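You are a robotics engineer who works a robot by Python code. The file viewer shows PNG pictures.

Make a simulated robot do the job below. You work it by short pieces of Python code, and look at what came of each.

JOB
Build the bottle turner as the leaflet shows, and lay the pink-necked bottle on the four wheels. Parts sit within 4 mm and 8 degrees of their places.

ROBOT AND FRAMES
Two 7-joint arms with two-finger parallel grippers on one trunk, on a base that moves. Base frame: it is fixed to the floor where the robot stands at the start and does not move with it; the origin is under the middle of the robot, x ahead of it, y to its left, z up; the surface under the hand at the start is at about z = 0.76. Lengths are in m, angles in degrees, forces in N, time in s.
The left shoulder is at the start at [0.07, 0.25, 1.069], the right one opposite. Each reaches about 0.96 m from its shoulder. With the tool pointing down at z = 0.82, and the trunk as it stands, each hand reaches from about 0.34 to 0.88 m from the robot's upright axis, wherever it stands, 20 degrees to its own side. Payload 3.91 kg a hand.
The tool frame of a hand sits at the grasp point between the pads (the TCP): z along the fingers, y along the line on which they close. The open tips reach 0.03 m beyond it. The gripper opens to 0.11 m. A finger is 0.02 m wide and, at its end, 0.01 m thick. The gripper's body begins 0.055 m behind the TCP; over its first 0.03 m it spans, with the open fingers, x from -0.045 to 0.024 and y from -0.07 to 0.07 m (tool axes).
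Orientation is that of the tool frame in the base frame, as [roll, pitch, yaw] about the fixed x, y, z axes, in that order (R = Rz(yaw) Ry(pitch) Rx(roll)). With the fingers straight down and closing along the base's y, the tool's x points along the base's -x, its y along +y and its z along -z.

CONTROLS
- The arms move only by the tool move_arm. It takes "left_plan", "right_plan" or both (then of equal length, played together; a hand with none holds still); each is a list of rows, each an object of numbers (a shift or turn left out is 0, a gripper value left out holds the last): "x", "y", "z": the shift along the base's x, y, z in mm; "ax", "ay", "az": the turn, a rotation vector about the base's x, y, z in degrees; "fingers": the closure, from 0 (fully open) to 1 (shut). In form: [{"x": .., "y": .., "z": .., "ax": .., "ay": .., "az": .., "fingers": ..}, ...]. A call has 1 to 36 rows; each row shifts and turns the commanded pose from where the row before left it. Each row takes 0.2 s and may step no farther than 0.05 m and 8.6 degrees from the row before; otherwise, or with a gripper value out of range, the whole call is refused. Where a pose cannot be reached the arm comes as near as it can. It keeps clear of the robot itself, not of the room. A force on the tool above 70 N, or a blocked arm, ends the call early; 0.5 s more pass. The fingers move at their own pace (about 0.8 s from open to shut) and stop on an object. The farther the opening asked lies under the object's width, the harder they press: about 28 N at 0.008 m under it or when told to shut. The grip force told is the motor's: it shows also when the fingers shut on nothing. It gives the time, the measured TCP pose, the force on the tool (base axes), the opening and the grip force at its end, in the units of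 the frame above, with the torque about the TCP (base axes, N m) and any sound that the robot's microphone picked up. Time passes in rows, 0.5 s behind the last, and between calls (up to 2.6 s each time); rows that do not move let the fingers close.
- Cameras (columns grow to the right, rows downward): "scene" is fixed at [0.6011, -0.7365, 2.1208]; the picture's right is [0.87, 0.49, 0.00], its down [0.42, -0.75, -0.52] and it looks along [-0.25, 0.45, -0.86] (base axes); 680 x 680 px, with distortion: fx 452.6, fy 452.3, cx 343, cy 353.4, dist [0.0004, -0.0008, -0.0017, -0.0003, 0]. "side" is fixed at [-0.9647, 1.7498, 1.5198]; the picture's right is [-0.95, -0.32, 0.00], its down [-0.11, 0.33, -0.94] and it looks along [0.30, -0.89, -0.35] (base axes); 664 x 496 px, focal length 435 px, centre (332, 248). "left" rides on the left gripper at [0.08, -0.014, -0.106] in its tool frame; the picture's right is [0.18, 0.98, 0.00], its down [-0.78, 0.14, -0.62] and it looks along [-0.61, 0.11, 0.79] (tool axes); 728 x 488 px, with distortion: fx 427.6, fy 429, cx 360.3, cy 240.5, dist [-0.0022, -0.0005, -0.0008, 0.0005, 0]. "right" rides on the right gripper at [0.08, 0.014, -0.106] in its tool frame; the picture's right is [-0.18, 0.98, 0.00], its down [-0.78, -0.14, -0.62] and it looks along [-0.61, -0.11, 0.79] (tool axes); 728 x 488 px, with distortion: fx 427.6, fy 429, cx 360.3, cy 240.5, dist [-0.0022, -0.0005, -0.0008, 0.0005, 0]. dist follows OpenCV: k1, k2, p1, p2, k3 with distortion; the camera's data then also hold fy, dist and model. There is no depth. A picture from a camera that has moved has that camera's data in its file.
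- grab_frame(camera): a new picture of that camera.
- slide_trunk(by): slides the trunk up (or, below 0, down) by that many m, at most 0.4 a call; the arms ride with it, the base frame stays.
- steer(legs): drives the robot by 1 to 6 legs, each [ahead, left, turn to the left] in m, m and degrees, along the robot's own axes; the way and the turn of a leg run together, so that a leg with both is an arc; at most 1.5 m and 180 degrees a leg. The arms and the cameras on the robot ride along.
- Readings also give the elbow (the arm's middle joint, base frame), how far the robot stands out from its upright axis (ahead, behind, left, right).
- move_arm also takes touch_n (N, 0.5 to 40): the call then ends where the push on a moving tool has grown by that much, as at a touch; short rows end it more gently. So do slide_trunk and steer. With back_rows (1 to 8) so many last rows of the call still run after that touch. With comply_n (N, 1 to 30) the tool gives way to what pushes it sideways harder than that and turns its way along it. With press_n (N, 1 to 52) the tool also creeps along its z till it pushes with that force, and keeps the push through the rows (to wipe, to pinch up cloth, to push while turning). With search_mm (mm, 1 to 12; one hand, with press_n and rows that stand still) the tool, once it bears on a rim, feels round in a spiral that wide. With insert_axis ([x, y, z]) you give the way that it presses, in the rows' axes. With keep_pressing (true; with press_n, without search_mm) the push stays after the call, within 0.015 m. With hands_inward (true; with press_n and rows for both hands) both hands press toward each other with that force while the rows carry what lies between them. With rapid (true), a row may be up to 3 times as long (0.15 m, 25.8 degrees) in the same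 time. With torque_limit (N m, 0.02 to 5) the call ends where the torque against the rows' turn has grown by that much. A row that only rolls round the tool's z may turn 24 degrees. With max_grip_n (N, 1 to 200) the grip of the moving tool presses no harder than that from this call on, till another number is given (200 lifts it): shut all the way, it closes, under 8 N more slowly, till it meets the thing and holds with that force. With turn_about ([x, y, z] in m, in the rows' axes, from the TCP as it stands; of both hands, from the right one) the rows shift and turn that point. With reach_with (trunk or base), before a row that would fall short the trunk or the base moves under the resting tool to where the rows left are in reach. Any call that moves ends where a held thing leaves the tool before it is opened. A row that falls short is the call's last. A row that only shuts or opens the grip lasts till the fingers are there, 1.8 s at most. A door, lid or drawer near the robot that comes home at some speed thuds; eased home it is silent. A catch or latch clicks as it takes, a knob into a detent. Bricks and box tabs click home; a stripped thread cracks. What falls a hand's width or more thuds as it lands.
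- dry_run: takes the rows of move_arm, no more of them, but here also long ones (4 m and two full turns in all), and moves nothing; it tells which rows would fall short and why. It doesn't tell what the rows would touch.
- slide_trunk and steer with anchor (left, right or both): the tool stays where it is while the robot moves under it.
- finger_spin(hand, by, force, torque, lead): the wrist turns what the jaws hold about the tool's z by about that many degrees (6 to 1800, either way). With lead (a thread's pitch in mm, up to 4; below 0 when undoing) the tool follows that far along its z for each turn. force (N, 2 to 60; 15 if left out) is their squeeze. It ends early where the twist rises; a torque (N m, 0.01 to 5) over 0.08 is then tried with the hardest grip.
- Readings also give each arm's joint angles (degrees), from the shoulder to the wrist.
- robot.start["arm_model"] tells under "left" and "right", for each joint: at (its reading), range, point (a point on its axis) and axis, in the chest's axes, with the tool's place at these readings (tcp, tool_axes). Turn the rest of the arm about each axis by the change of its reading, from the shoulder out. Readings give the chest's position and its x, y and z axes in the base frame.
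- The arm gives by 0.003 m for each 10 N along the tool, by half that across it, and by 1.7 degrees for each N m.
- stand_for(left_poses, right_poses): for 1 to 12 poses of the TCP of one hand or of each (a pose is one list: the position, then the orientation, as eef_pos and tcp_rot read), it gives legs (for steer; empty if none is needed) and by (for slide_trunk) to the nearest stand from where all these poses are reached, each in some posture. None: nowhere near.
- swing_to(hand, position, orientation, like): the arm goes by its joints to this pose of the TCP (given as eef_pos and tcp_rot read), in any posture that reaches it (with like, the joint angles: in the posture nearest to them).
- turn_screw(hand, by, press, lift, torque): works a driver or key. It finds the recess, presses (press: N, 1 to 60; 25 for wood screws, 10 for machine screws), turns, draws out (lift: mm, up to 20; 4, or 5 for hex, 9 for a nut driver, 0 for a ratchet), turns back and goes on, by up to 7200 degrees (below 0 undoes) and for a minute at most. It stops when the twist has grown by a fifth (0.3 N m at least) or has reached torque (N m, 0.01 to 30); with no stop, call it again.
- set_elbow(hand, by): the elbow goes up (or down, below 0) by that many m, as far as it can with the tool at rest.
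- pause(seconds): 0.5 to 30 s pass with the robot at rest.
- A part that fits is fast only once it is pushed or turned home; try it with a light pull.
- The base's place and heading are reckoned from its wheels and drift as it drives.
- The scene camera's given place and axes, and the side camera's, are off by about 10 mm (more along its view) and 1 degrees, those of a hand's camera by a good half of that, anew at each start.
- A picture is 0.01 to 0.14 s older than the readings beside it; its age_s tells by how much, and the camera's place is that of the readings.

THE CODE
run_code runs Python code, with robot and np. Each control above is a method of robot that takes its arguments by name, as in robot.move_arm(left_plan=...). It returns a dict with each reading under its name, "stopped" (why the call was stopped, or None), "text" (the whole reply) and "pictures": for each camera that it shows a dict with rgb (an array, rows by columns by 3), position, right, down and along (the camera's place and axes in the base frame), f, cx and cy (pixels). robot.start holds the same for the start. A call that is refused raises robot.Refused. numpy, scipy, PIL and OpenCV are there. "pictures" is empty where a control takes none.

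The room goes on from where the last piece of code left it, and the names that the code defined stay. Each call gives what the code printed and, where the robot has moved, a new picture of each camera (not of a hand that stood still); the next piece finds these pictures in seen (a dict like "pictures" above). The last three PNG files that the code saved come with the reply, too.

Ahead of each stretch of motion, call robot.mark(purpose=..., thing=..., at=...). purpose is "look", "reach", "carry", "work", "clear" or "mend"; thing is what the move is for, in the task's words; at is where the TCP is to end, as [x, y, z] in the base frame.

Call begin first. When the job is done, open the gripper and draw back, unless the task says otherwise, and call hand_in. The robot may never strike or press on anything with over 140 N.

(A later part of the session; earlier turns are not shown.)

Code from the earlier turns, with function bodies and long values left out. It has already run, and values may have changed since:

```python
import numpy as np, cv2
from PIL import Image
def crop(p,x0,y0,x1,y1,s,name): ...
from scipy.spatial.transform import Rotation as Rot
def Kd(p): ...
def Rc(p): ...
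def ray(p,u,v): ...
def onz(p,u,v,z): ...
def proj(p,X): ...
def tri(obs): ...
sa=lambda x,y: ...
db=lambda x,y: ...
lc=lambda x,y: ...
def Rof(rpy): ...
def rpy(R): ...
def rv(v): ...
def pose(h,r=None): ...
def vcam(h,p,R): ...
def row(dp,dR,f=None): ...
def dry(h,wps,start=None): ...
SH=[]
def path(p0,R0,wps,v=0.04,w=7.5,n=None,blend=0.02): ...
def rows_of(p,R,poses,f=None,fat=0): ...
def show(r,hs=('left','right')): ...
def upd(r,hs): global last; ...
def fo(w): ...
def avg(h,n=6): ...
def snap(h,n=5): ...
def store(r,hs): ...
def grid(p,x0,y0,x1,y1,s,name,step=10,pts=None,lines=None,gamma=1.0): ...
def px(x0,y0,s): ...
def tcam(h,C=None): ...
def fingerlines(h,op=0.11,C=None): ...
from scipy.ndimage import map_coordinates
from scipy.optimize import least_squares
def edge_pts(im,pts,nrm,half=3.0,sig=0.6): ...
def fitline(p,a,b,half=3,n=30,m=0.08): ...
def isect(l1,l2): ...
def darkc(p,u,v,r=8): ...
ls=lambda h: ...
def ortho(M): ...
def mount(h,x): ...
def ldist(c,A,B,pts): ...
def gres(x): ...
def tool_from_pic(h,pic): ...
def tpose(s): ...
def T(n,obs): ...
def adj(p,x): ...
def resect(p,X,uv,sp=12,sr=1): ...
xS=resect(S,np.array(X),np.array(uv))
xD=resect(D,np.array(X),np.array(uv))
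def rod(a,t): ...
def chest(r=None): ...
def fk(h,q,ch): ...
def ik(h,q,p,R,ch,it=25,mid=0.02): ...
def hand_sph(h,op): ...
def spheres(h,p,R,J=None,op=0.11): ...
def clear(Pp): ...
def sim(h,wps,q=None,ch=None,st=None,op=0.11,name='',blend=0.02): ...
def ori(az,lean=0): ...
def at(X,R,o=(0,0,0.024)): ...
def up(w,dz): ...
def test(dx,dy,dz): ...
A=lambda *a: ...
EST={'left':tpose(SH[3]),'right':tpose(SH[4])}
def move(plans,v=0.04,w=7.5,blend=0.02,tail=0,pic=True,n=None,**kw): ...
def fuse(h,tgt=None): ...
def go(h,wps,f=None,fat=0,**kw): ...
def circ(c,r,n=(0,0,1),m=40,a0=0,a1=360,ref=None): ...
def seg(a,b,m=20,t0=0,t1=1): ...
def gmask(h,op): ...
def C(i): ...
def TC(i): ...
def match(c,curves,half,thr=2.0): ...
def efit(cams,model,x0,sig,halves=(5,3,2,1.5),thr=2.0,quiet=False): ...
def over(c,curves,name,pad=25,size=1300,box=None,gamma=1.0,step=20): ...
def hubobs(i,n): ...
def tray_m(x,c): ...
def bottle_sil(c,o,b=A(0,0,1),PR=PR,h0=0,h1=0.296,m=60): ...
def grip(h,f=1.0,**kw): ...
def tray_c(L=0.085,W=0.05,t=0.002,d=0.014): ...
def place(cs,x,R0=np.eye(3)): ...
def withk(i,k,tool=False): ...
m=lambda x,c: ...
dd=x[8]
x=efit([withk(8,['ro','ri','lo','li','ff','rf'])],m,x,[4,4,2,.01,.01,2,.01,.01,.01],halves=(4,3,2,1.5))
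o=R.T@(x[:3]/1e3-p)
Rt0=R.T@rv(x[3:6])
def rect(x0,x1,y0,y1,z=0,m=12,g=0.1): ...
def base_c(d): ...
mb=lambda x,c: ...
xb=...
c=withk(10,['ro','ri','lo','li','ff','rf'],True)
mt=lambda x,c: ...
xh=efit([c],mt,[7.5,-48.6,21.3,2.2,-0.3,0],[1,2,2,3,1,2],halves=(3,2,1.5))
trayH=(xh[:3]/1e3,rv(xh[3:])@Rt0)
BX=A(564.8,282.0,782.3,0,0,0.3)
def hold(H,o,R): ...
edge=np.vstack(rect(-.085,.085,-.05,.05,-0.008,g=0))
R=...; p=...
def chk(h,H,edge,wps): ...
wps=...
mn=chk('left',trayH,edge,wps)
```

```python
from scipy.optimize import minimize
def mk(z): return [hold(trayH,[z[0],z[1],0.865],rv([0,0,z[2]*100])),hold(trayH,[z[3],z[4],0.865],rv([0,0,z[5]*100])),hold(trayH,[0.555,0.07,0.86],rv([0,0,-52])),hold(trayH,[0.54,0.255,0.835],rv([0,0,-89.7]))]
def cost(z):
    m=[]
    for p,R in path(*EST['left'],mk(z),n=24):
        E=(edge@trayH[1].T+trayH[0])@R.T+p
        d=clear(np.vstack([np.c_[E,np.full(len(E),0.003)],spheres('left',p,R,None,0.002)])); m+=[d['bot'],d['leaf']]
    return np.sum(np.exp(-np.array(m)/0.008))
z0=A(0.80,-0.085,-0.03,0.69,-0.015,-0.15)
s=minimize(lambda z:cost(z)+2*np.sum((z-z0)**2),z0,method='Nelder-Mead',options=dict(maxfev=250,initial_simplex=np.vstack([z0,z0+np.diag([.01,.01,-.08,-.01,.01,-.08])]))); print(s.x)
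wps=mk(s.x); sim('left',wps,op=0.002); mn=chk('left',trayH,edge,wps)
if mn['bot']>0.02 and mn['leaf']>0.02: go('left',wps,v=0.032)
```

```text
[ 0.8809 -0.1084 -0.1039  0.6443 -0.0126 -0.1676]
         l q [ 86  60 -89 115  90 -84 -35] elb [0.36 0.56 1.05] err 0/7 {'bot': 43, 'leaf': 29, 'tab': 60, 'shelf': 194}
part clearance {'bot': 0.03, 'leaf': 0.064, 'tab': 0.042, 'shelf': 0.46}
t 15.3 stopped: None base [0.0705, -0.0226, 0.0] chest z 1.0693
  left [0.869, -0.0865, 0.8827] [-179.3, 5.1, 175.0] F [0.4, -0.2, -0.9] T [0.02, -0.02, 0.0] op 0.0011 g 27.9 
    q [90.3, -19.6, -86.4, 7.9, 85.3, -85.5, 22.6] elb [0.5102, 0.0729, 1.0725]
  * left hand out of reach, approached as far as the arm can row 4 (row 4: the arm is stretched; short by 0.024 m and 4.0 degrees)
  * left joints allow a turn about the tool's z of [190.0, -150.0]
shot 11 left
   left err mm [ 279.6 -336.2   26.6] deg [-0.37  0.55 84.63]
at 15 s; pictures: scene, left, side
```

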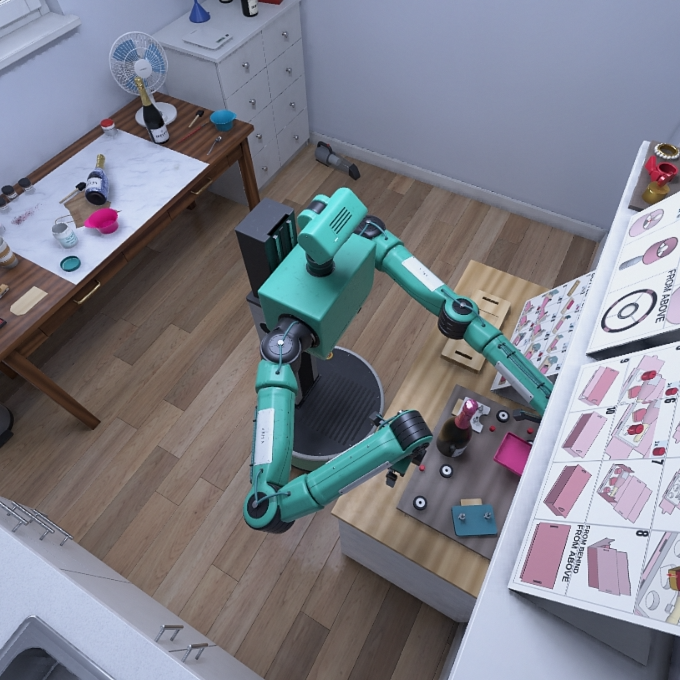

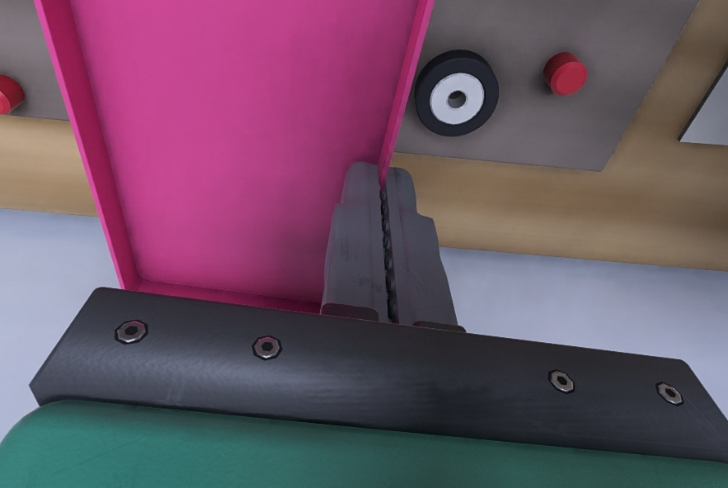

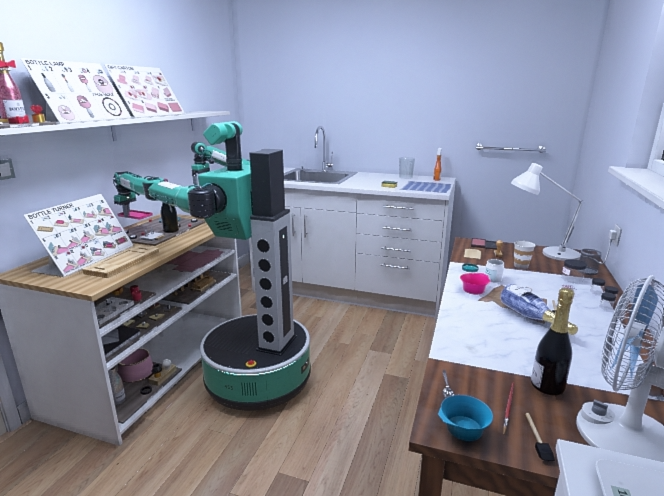

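```python
def move(plans,v=0.04,w=7.5,blend=0.02,tail=0,n=None,check=True,**kw):
    ps={h:path(*EST[h],a[0],v,w,blend=blend) for h,a in plans.items()}
    N=n or max(len(x) for x in ps.values()); rows={}
    for h,a in plans.items():
        rows[h]=rows_of(*EST[h],path(*EST[h],a[0],v,w,n=N,blend=blend),*a[1:])+[{}]*tail
    if check and N>4:
        t=robot.dry_run(**{h+'_plan':rows_of(*EST[h],path(*EST[h],a[0],v,w,n=min(N,36),blend=blend)) for h,a in plans.items()})['text']
        if 'every row is in reach' not in t: raise RuntimeError(t)
    for i in range(0,N+tail,36):
        r=upd(robot.move_arm(**{h+'_plan':rows[h][i:i+36] for h in plans},**kw),list(plans))
        bad=r['stopped'] or any('reach' in k for k in r)
        if bad: break
    for h,a in plans.items(): fuse(h,None if (bad or 'press_n' in kw or 'comply_n' in kw) else a[0][-1])
    r['bad']=bad; return r
def fuse(h,tgt=None,g=0.35):
    snap(h,4); q,Q=tpose(SH[-1])
    if tgt is not None:
        e=(q-tgt[0]); er=Rot.from_matrix(Q@tgt[1].T).as_rotvec(degrees=True); print('  ',h,'err mm',np.round(e*1e3,1),'deg',np.round(er,2))
        SH[-1]['cmd']=tgt
        if np.linalg.norm(e)<0.0035 and np.linalg.norm(er)<0.8: q=tgt[0]+g*e; Q=rv(g*er)@tgt[1]
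    EST[h]=(q,Q); SH[-1]['fit']=(q,Q)
wps=[hold(trayH,[0.655,-0.018,0.865],rv([0,0,-17])),hold(trayH,[0.555,0.07,0.86],rv([0,0,-52])),hold(trayH,[0.54,0.255,0.835],rv([0,0,-89.7]))]
sim('left',wps,op=0.002); mn=chk('left',trayH,edge,wps)
if mn['bot']>0.02 and mn['leaf']>0.02: go('left',wps,v=0.032)
```

```text
l q [ 85  60 -87 115  90 -85 -35] elb [0.36 0.56 1.05] err 0/0 {'bot': 79, 'leaf': 40, 'tab': 60, 'shelf': 196}
part clearance {'bot': 0.009, 'leaf': 0.065, 'tab': 0.042, 'shelf': 0.46}
at 15 s; pictures: none, as the robot has not moved
```

```python
wps=[hold(trayH,[0.77,-0.04,0.862],rv([0,0,-12])),hold(trayH,[0.655,-0.005,0.862],rv([0,0,-20])),hold(trayH,[0.56,0.08,0.86],rv([0,0,-52])),hold(trayH,[0.54,0.255,0.835],rv([0,0,-89.7]))]
sim('left',wps,op=0.002); mn=chk('left',trayH,edge,wps)
lm=min(clear(spheres('left',p,R,None,0.002))['leaf'] for p,R in path(*EST['left'],wps,v=0.015,w=3))
if mn['bot']>0.02 and mn['leaf']>0.02 and lm>0.02: go('left',wps,v=0.032)
```

```text
l q [ 85  60 -87 115  90 -85 -35] elb [0.36 0.56 1.05] err 0/0 {'bot': 98, 'leaf': 12, 'tab': 60, 'shelf': 197}
part clearance {'bot': 0.037, 'leaf': 0.054, 'tab': 0.042, 'shelf': 0.462}
at 15 s; pictures: none, as the robot has not moved
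```

```python
wps=[hold(trayH,[0.77,-0.054,0.862],rv([0,0,-14])),hold(trayH,[0.655,-0.012,0.862],rv([0,0,-20])),hold(trayH,[0.558,0.078,0.86],rv([0,0,-52])),hold(trayH,[0.54,0.255,0.835],rv([0,0,-89.7]))]
sim('left',wps,op=0.002); mn=chk('left',trayH,edge,wps)
lm=min(clear(spheres('left',p,R,None,0.002))['leaf'] for p,R in path(*EST['left'],wps,v=0.015,w=3))
if mn['bot']>0.018 and mn['leaf']>0.02 and lm>0.018: go('left',wps,v=0.03)
```

```text
l q [ 85  60 -87 115  90 -85 -35] elb [0.36 0.56 1.05] err 0/0 {'bot': 94, 'leaf': 21, 'tab': 60, 'shelf': 197}
part clearance {'bot': 0.032, 'leaf': 0.06, 'tab': 0.042, 'shelf': 0.462}
t 20.2 stopped: None base [0.0705, -0.0226, 0.0] chest z 1.0683
  left [0.5842, 0.2516, 0.8585] [-179.4, 5.1, 90.7] F [-0.6, 0.3, 0.0] T [-0.01, -0.02, 0.0] op 0.0011 g 27.5 
    q [87.4, 59.8, -90.0, 115.2, 91.1, -84.6, -34.2] elb [0.3587, 0.561, 1.0599]
  * left joints allow a turn about the tool's z of [130.0, -200.0]
shot 12 left
   left err mm [-4.3  1.1  1.5] deg [0.08 0.59 0.15]
at 20 s; pictures: scene, left, side
```

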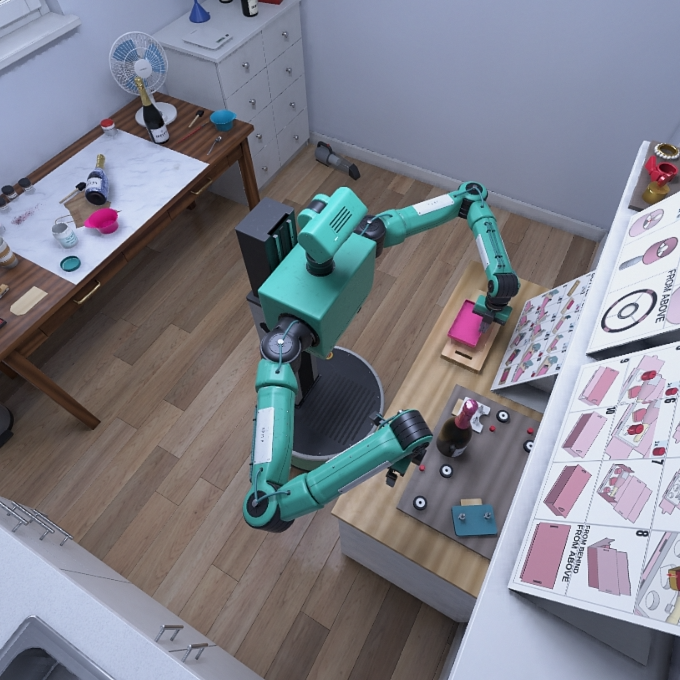

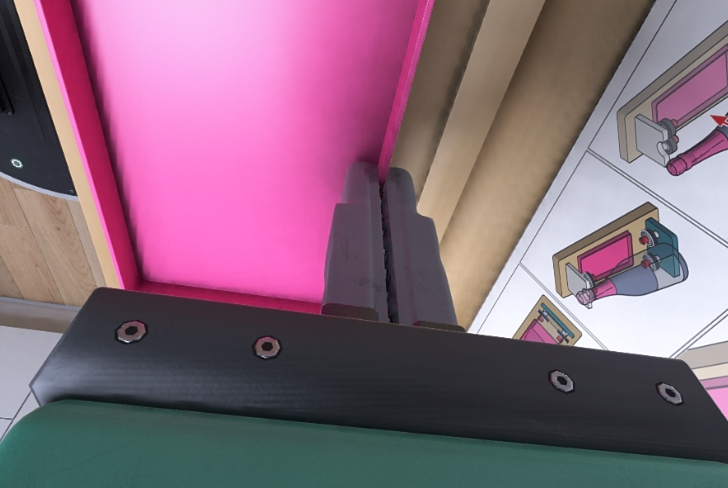

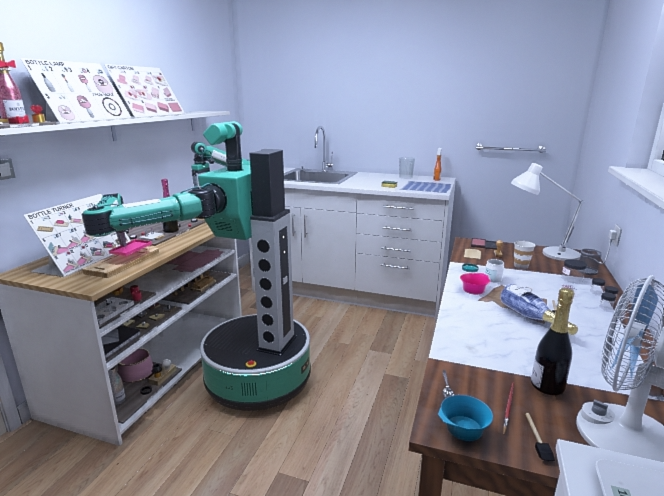

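```python
def darkline(c,a,b,half=4,n=25):
    g=c['rgb'].astype(np.float32).mean(2); a=A(*a);b=A(*b); d=(b-a)/np.linalg.norm(b-a); nn=A(-d[1],d[0]); t=np.linspace(0.05,0.95,n); s=np.arange(-half,half+.01,.25); off=[]
    for k in t:
        q=a+k*(b-a)+s[:,None]*nn; v=map_coordinates(g,[q[:,1],q[:,0]],order=1); w=np.clip(np.percentile(v,70)-v-4,0,None); off.append((w@s)/(w.sum()+1e-9))
    cc=least_squares(lambda c_:c_[0]+c_[1]*t-np.array(off),[0,0],loss='cauchy',f_scale=.2).x
    return a+cc[0]*nn,b+(cc[0]+cc[1])*nn
c0=C(0);c12=C(12);c5=C(5);c2=C(2)
f=lambda *a:lc(*a)[1:]
LN={0:dict(b=(f(470,386),f(900,437)),l1=(f(612,404),f(607,555)),l2=(f(762,422),f(758,575))),
    12:dict(b=((523,261),(672,5)),l1=((523,266),(606,343)),l2=((590,151),(726,255))),
    5:dict(b=((472,62),(720,84)),l1=((579,73),(586,180)),l2=((686,82),(700,188))),
    2:dict(b=((215,15),(460,11)),l1=((293,15),(295,108)),l2=((378,14),(378,106)))}
cor={}
for i,l in LN.items():
    c=C(i); b=darkline(c,*l['b'],half=3); cor[i]=[isect(b,darkline(c,*l[k])) for k in('l1','l2')]
for k in(0,1):
    X,e=tri([(C(i),*cor[i][k]) for i in cor]); print(X,e)
    for i in cor: print('  ',i,np.round(cor[i][k],1),onz(C(i),*cor[i][k],X[2]))
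c=withk(12,0)
mb2=lambda x,c:place([seg([.05085,-.03,0],[.05085,.06,0],30),seg([.07,-.03,0],[.07,.06,0],30)],x)
x=efit([c],mb2,BX,[3,.01,.01,.01,.01,.5],halves=(6,4,2),thr=1)
over(c,mb2(x,c)+place([seg([.05085,-.03,-.003],[.05085,.0,-.003],30)],x),'a.png',box=(380,0,640,290))
c=withk(12,['ro','ri','lo','li','ff','rf'],True); xh2=efit([c],mt,xh,[1,2,2,3,1,2],halves=(2,1.5))
print(SH[12]['p'],tool_from_pic('left',SH[12]['pic'])[0])
```

```text
[0.6921 0.1717 0.7704] [0.0001, 0.001, 0.0007, 0.0015]
   0 [394.8 260.4] [0.692  0.1717 0.7704]
   12 [518.8 262.8] [0.691  0.1717 0.7704]
   5 [577.6  70.9] [0.6919 0.171  0.7704]
   2 [291.5  13.9] [0.6937 0.1725 0.7704]
[0.6904 0.2528 0.7691] [0.0001, 0.0009, 0.0007, 0.0015]
   0 [453.6 267.3] [0.6904 0.2527 0.7691]
   12 [588.3 146.3] [0.6893 0.2531 0.7691]
   5 [684.3  80.4] [0.6897 0.2521 0.7691]
   2 [377.5  11.6] [0.6923 0.2531 0.7691]
fit [563.18 282.   782.3    0.    -0.     0.23] sd [0.06 0.01 0.01 0.01 0.01 0.19] n 37 med px 0.21
fit [  6.9  -48.74  20.4    2.19   0.23   0.28] sd [0.73 0.11 0.31 0.26 0.26 0.15] n 74 med px 0.21
[0.5842 0.2516 0.8585] [0.5848 0.2503 0.8561]
at 20 s; pictures: a.png
```

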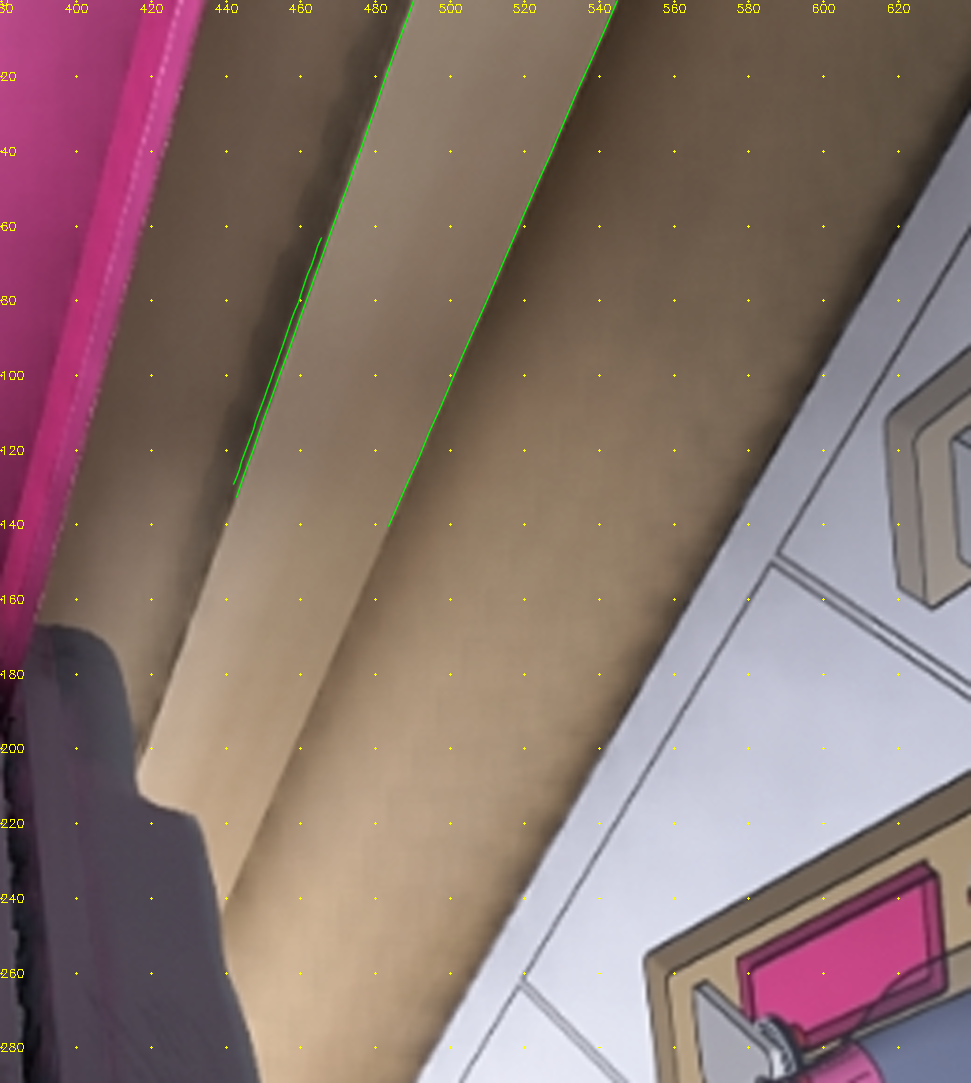

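```python
Rz=rv([0,0,-89.75]); trayH=(np.r_[7.2,xh[1:3]]/1e3,trayH[1])
go('left',[hold(trayH,[0.5633,0.2821,0.815],Rz),hold(trayH,[0.5633,0.2821,0.804],Rz)],v=0.02,blend=0.004)
c=withk(-1,0); x=efit([c],mb2,np.r_[563.3,BX[1:]],[3,.01,.01,.01,.01,.5],halves=(4,3,2),thr=1)
over(c,mb2(x,c),'a.png',box=(340,0,560,260),size=900)
print('tray centre',EST['left'][0]+EST['left'][1]@trayH[0])
```

```text
t 21.6 stopped: None base [0.0705, -0.0227, 0.0] chest z 1.0683
  left [0.6119, 0.2776, 0.8253] [-179.9, 5.4, 90.5] F [0.0, -0.7, -0.9] T [0.0, -0.01, 0.03] op 0.0011 g 28.1 
    q [84.1, 60.2, -90.7, 109.6, 88.6, -81.4, -40.4] elb [0.3539, 0.5651, 1.0457]
  * left joints allow a turn about the tool's z of [130.0, -210.0]
shot 13 left
   left err mm [-0.3  1.   0.1] deg [-0.16 -0.03  0.15]
fit [563.96 282.   782.3    0.    -0.     0.11] sd [0.09 0.01 0.01 0.01 0.01 0.15] n 39 med px 0.19
tray centre [0.5632 0.2824 0.804 ]
at 22 s; pictures: scene, left, side, a.png
```

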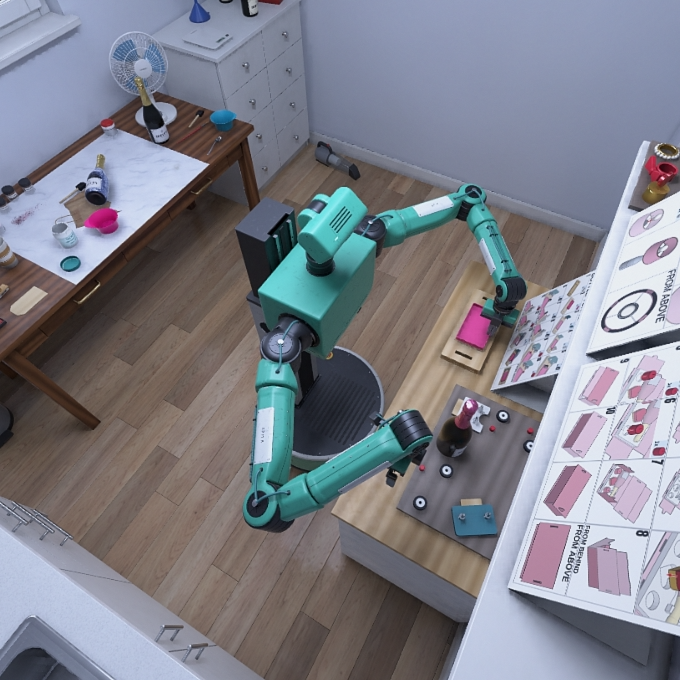

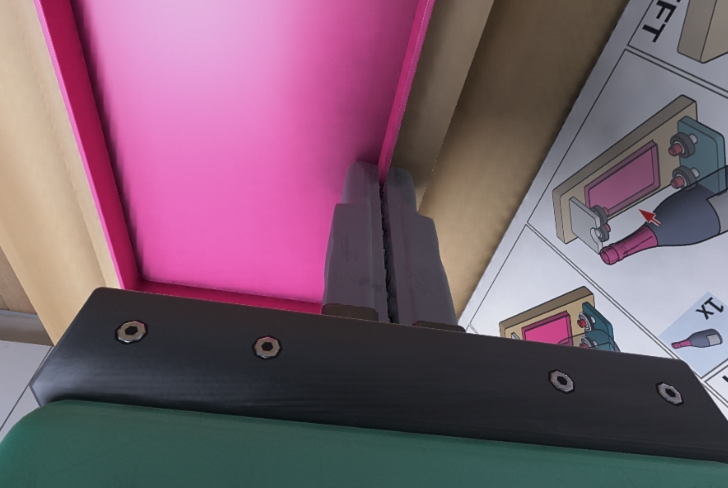

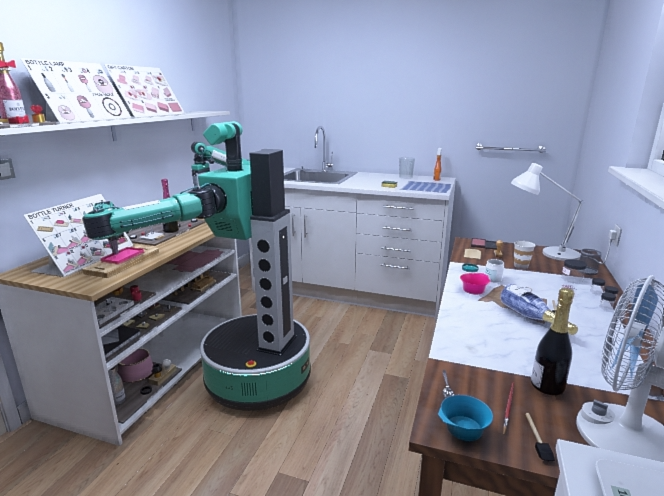

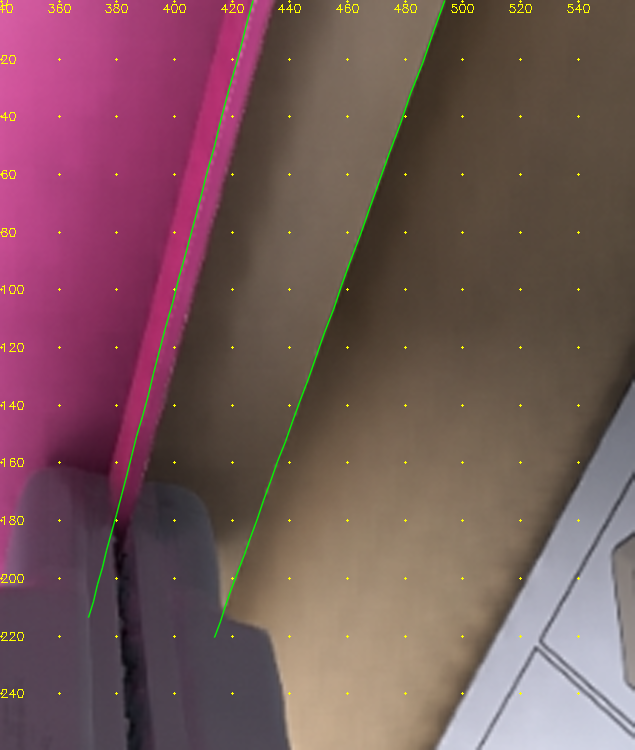

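```python
x=efit([C(-1)],lambda x,c:mb2(x,c)[1:],np.r_[563.3,BX[1:]],[3,.01,.01,.01,.01,.5],halves=(4,3,2),thr=1)
print('leaflet corner',onz(C(-1),526.3,222.3,0.7691),'(was',onz(C(12),586.5,148.7,0.7691),')')
def rel(h,d,n,tail=0,f=None,**kw):
    d=np.array(d,float); rows=[row(d/n,np.eye(3),f) for i in range(n)]+[{}]*tail
    r=upd(robot.move_arm(**{h+'_plan':rows},**kw),[h]); bad=r['stopped'] or any('reach' in k for k in r) or 'press_n' in kw or 'comply_n' in kw
    fuse(h,None if bad else (EST[h][0]+d,EST[h][1])); return r
dx=np.clip(x[0]/1e3-0.5632,-0.001,0.001)
r=rel('left',[dx*1.5,-0.0004,-0.014],10,touch_n=3)
print(r['text'][:300]); print('tray centre',EST['left'][0]+EST['left'][1]@trayH[0])
c=withk(-1,['ro','ri','lo','li','ff','rf'],True); xh2=efit([c],mt,xh,[1,2,2,3,1,2],halves=(3,2,1.5))
```

```text
fit [563.97 282.   782.3    0.    -0.     0.11] sd [0.1  0.01 0.01 0.01 0.01 0.17] n 22 med px 0.10
leaflet corner [0.69   0.2511 0.7691] (was [0.6892 0.2517 0.7691] )
t 23.4 stopped: stopped in row 6 (left hand): the force on the tool changed by as much as was asked; the commanded pose now lies on the row's line, as far along as the tool got base [0.0705, -0.0226, 0.0] chest z 1.0683
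  left [0.6132, 0.277, 0.8189] [-179.9, 5.4, 90.5] F [0.3, -0.2, -1.1] T [-0.06, -0.02, 0.02] op 0.0011 g 28.5 
    q [83.6, 60.0, -90.8, 109.3, 88.1, -80.9, -40.4] elb [0.3533, 0.5654, 1.0421]
  * left joints allow a turn about the tool's z of [130.0, -210.0]
  * stopped in row 6 (left hand) the force on the tool changed by as much as was asked; the commanded pose now lies on the row's line, as far along as the tool got
shot 14 left
clock: 23.4
left_eef_pos: [0.6132, 0.277, 0.8189]
left_tcp_rot: [-179.9, 5.4, 90.5]
left_ft_force: [0.3, -0.2, -1.1]
left_torque: [-0.06, -0.02, 0.02]
left_opening: 0.0011
left_grip_force: 28.5
left_joint angles: [83.6, 60.0, -90.8, 109.3, 88.1, -80.9, -40.4]
left_elbow: [0.3533, 0.5654, 1.0421]
rig
tray centre [0.5642 0.2823 0.7984]
fit [  6.95 -48.73  20.34   2.21   0.23   0.26] sd [0.7  0.11 0.31 0.26 0.25 0.14] n 73 med px 0.22
at 23 s; pictures: scene, left, side
```

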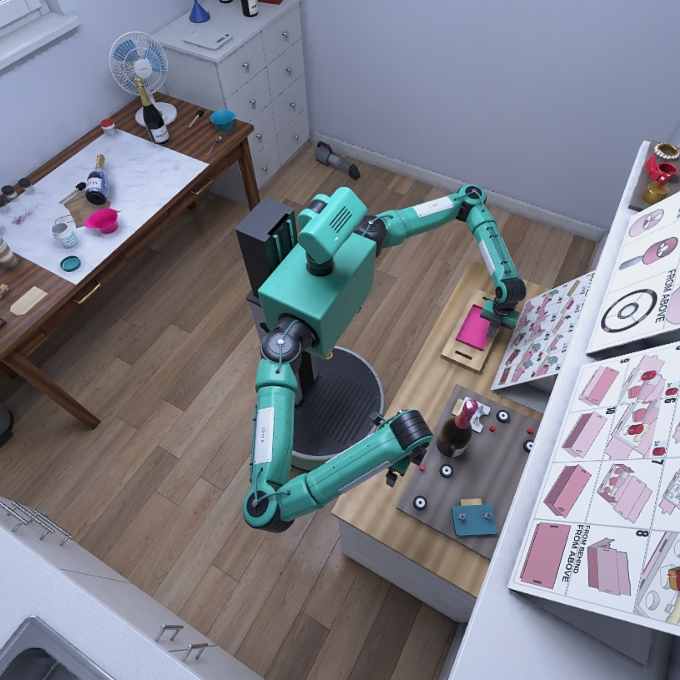

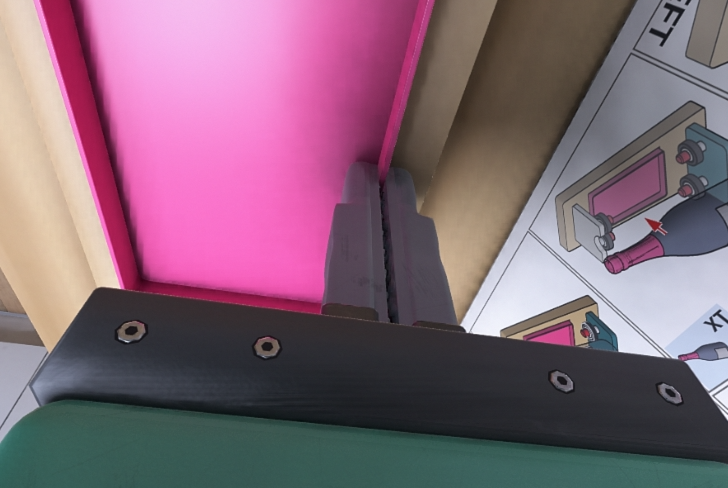

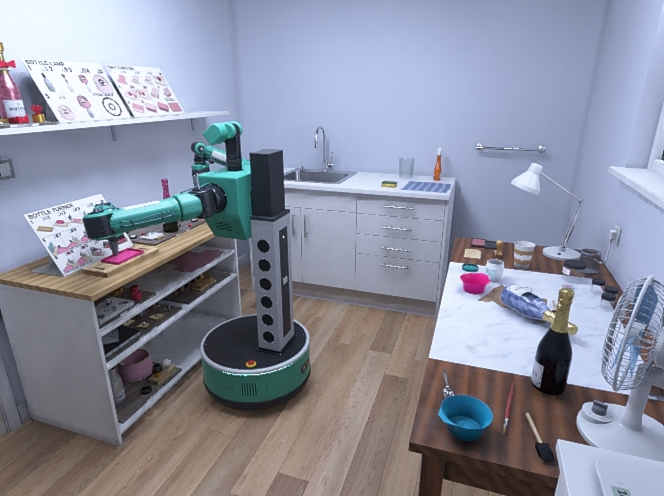

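```python
def rrows(h,L,**kw):
    rows=[row(A(*d[:3])/1e3,rv(d[3:6]) if len(d)>3 else np.eye(3)) for d in L]
    r=upd(robot.move_arm(**{h+'_plan':rows},**kw),[h]); bad=r['stopped'] or any('reach' in k for k in r) or 'press_n' in kw or 'comply_n' in kw
    p,R=EST[h]
    for d in L: p=p+A(*d[:3])/1e3; R=(rv(d[3:6]) if len(d)>3 else np.eye(3))@R
    fuse(h,None if bad else (p,R)); return r
r=rrows('left',[(0,1.3,0),(0,0,-0.5)]+[(0,0,-1)]*7,touch_n=3.5)
print('tray centre',EST['left'][0]+EST['left'][1]@trayH[0])
c=withk(-1,['ro','ri','lo','li','ff','rf'],True); xh2=efit([c],mt,xh,[1,2,2,3,1,2],halves=(3,2,1.5))
x=efit([C(-1)],lambda x,c:mb2(x,c)[1:],np.r_[563.3,BX[1:]],[3,.01,.01,.01,.01,.5],halves=(4,3,2),thr=1)
```

```text
t 24.8 stopped: stopped in row 5 (left hand): the force on the tool changed by as much as was asked; the commanded pose now lies on the row's line, as far along as the tool got base [0.0705, -0.0227, 0.0] chest z 1.0683
  left [0.615, 0.2784, 0.8201] [-179.9, 5.3, 90.6] F [-0.5, -1.9, 0.5] T [0.03, 0.0, 0.02] op 0.0011 g 28.5 
    q [83.6, 60.1, -90.7, 109.1, 88.2, -81.0, -40.6] elb [0.3533, 0.5654, 1.0421]
  * left joints allow a turn about the tool's z of [130.0, -210.0]
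  * stopped in row 5 (left hand) the force on the tool changed by as much as was asked; the commanded pose now lies on the row's line, as far along as the tool got
shot 15 left
tray centre [0.566  0.2831 0.7981]
fit [  6.98 -48.75  20.3    2.25   0.2    0.2 ] sd [0.7  0.11 0.3  0.26 0.25 0.14] n 73 med px 0.22
fit [564.78 282.   782.3    0.    -0.     0.28] sd [0.1  0.01 0.01 0.01 0.01 0.16] n 22 med px 0.05
at 25 s; pictures: scene, side
```

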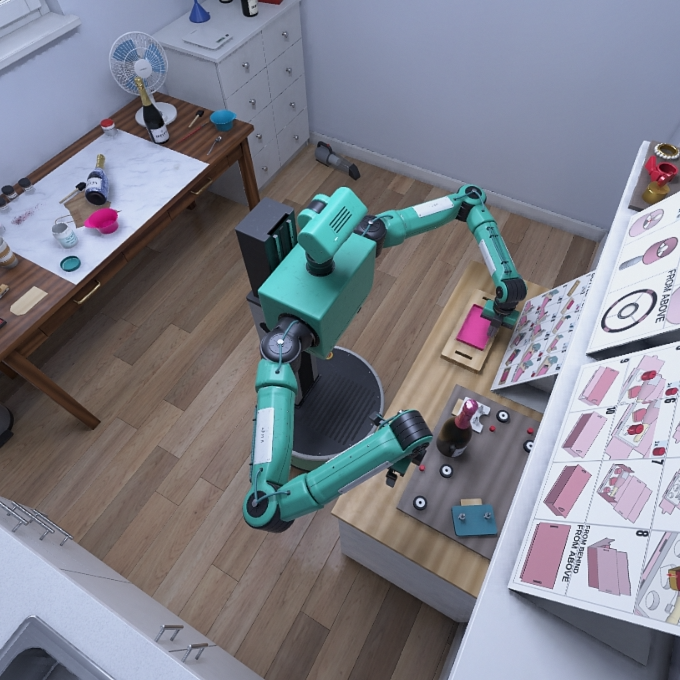

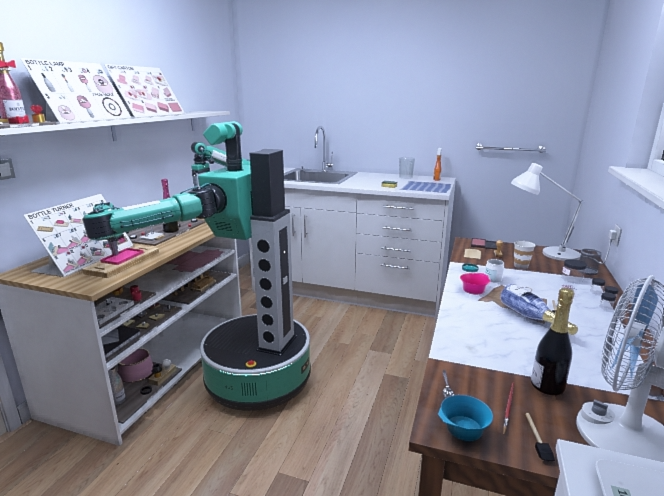

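```python
for i in(13,14,15):
    c=C(i); x=efit([c],lambda x,c:mb2(x,c)[1:],np.r_[564,BX[1:]],[3,.01,.01,.01,.01,.5],halves=(4,3,2),thr=1,quiet=True)
    p,R=SH[i]['fit']; tc=p+R@trayH[0]
    u=proj(c,[0.6904,0.2517,0.7691])[0]; a=proj(c,[0.6915,0.20,0.7698])[0]; b=proj(c,[0.69,0.32,0.769])[0]
    print(i,'tray-base dx',round(tc[0]*1e3-x[0],2),'yaw',round(rpy(R@trayH[1])[2]+90-x[5],2),tc,u)
grid(C(15),480,190,580,270,10,'a.png',10,pts=[u])
grid(C(0),435,250,475,290,20,'b.png',5,pts=[cor[0][1]])
c=C(15); over(c,place([seg([-.07,-.08,0],[-.07,.08,0]),seg([.07,-.08,0],[.07,.08,0])],x),'c.png',box=(0,0,520,330),gamma=2)
```

```text
13 tray-base dx -0.8 yaw 0.18 [0.5632 0.2824 0.804 ] [527.7341 221.4629]
14 tray-base dx -0.03 yaw 0.17 [0.5642 0.2823 0.7984] [528.5077 228.8802]
15 tray-base dx 1.2 yaw 0.2 [0.566  0.2831 0.7981] [524.0301 230.4506]
at 25 s; pictures: a.png, b.png, c.png
```

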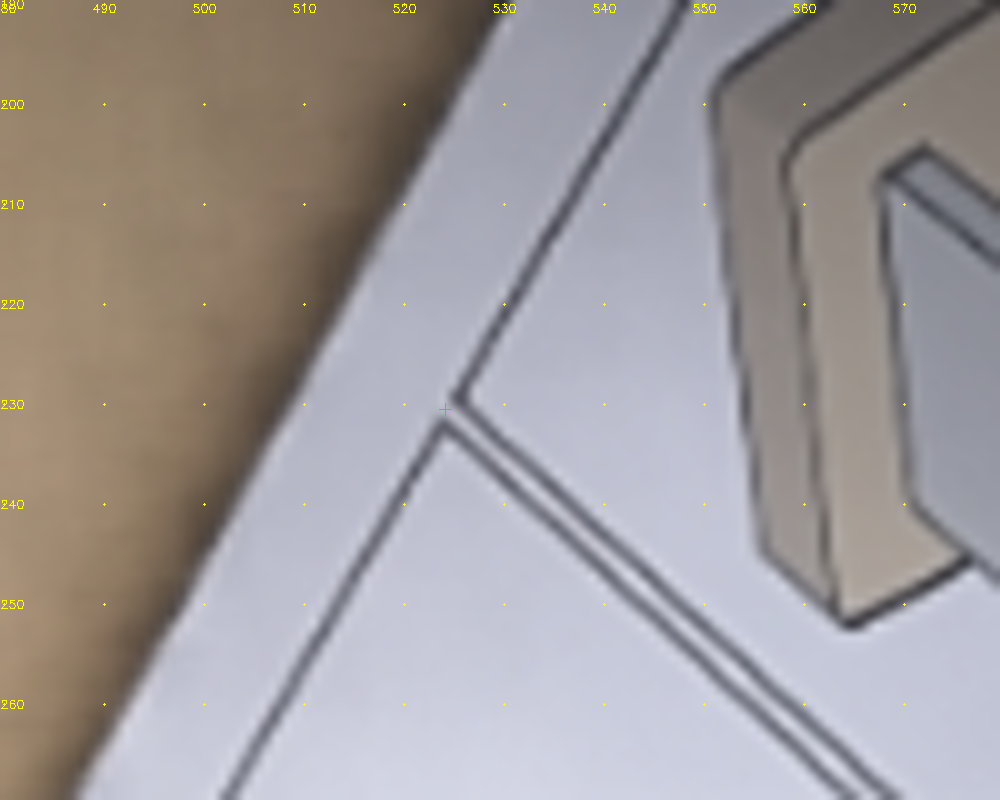

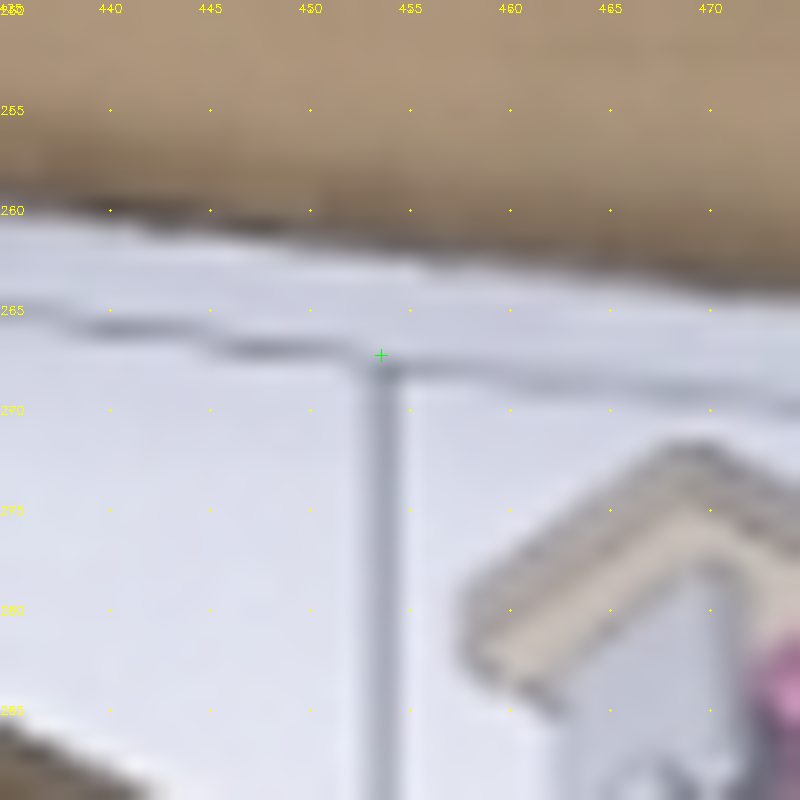

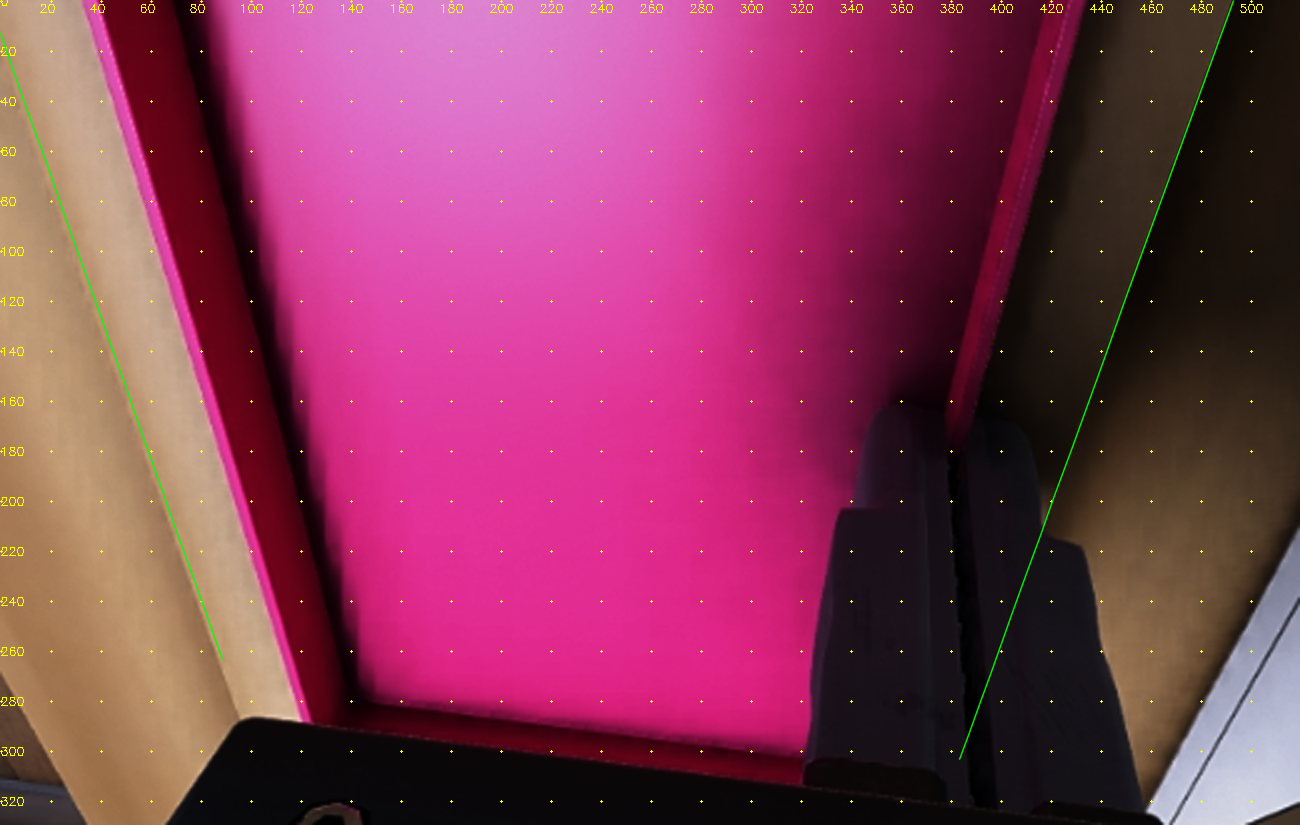

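```python
r=rrows('left',[(-0.6,-1.1,0.6),(-0.6,-1.1,0),(0,0,-0.6)]+[(0,0,-1)]*7,touch_n=3.5)
def trayrel(i=-1):
    c=C(i); x=efit([c],lambda x,c:place([seg([-.07,-.06,0],[-.07,.06,0],30),seg([.07,-.03,0],[.07,.06,0],30)],x),np.r_[564,BX[1:]],[3,.01,2,.01,.01,.5],halves=(5,3,2),thr=0.8)
    p,R=SH[i]['fit']; tc=p+R@trayH[0]; print('tray-base dx',round(tc[0]*1e3-x[0],2),'dz',round(tc[2]*1e3-x[2],2),tc)
trayrel(14);trayrel(15);trayrel()
u=proj(C(-1),[0.6904,0.2517,0.7691])[0]; grid(C(-1),480,190,580,270,6,'a.png',10,pts=[u])
```

```text
t 27.2 stopped: stopped in row 9 (left hand): the force on the tool changed by as much as was asked; the commanded pose now lies on the row's line, as far along as the tool got base [0.0705, -0.0227, 0.0] chest z 1.0683
  left [0.6117, 0.2775, 0.8176] [-180.0, 5.4, 90.5] F [0.3, -1.7, -0.4] T [-0.05, -0.01, 0.01] op 0.0011 g 27.7 
    q [83.1, 60.1, -90.6, 109.4, 87.9, -80.7, -40.2] elb [0.3535, 0.5629, 1.0422]
  * left joints allow a turn about the tool's z of [130.0, -210.0]
  * stopped in row 9 (left hand) the force on the tool changed by as much as was asked; the commanded pose now lies on the row's line, as far along as the tool got
shot 16 left
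fit [563.74 282.   783.9   -0.     0.     0.26] sd [0.05 0.01 0.13 0.01 0.01 0.11] n 42 med px 0.12
tray-base dx 0.47 dz 14.51 [0.5642 0.2823 0.7984]
fit [564.54 282.   783.    -0.     0.     0.26] sd [0.06 0.01 0.13 0.01 0.01 0.11] n 43 med px 0.08
tray-base dx 1.44 dz 15.12 [0.566  0.2831 0.7981]
fit [564.02 282.   782.19  -0.    -0.     0.23] sd [0.06 0.01 0.12 0.01 0.01 0.12] n 40 med px 0.15
tray-base dx -1.2 dz 14.62 [0.5628 0.2823 0.7968]
at 27 s; pictures: scene, left, side, a.png
```

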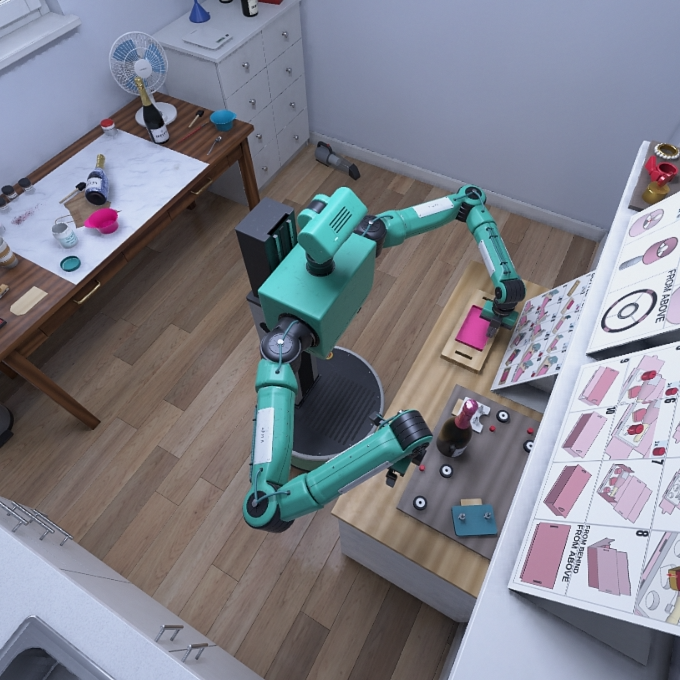

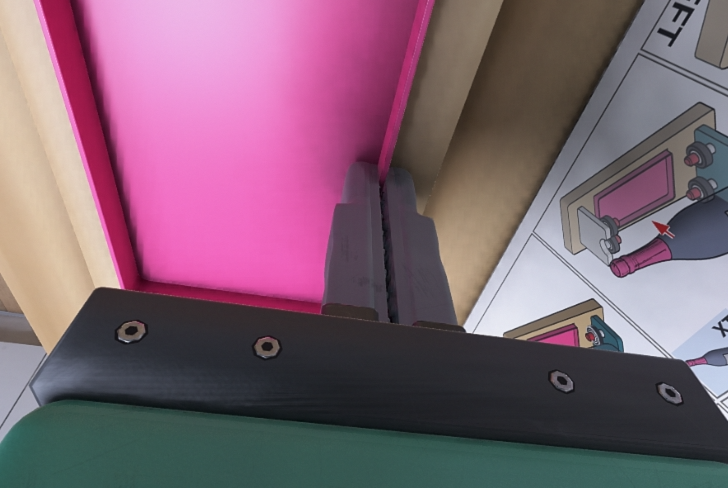

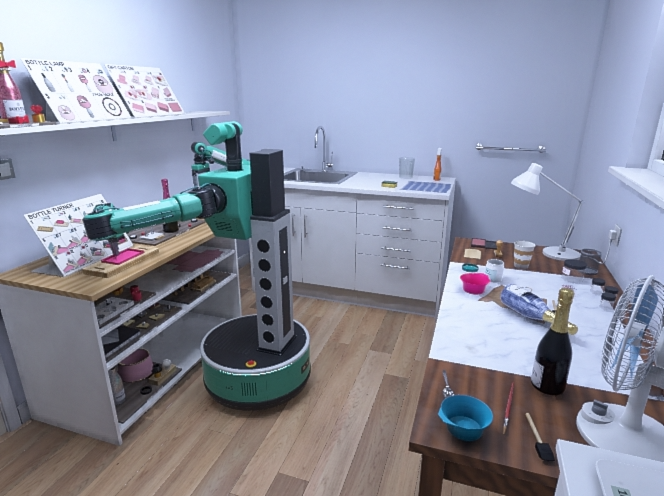

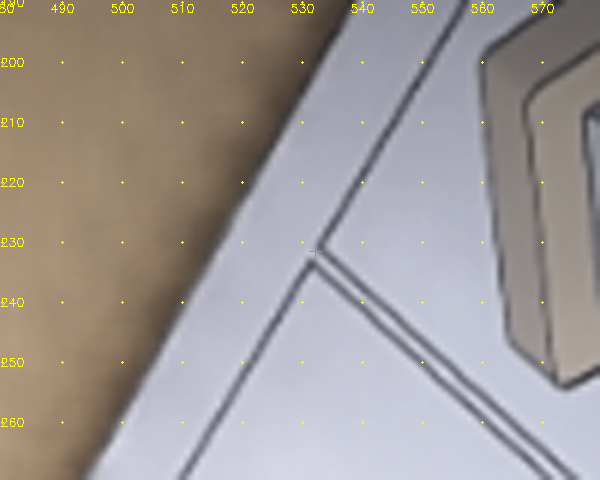

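```python
x=A(796.4,-162.4,784.4,0,0,-0.09)
c=C(5); over(c,place([seg([-.0855,-.04,-d],[-.0855,.04,-d]) for d in(0,.014,.018)]+[seg([-.07,.05,-d],[-.02,.05,-d]) for d in(0,.014,.018)],x),'a.png',size=1100,gamma=0.8)
c=C(2); over(c,place([seg([-.07,.05,-d],[.08,.05,-d]) for d in(0,.014,.018)],x+[1.5,-1.2,0,0,0,0]),'b.png',size=1100,gamma=0.8)
D2=adj(avg('side',12),xD); S2=adj(avg('scene',12),xS)
grid(D2,75,225,175,290,12,'t1.png',0); grid(S2,435,290,520,380,9,'t2.png',0)
a=np.array(Image.open('t1.png'));b=np.array(Image.open('t2.png'))[:780]
Image.fromarray(np.hstack([a,b])).save('c.png')
import os; os.remove('t1.png'); os.remove('t2.png')
```

```text
at 27 s; pictures: a.png, b.png, c.png
```

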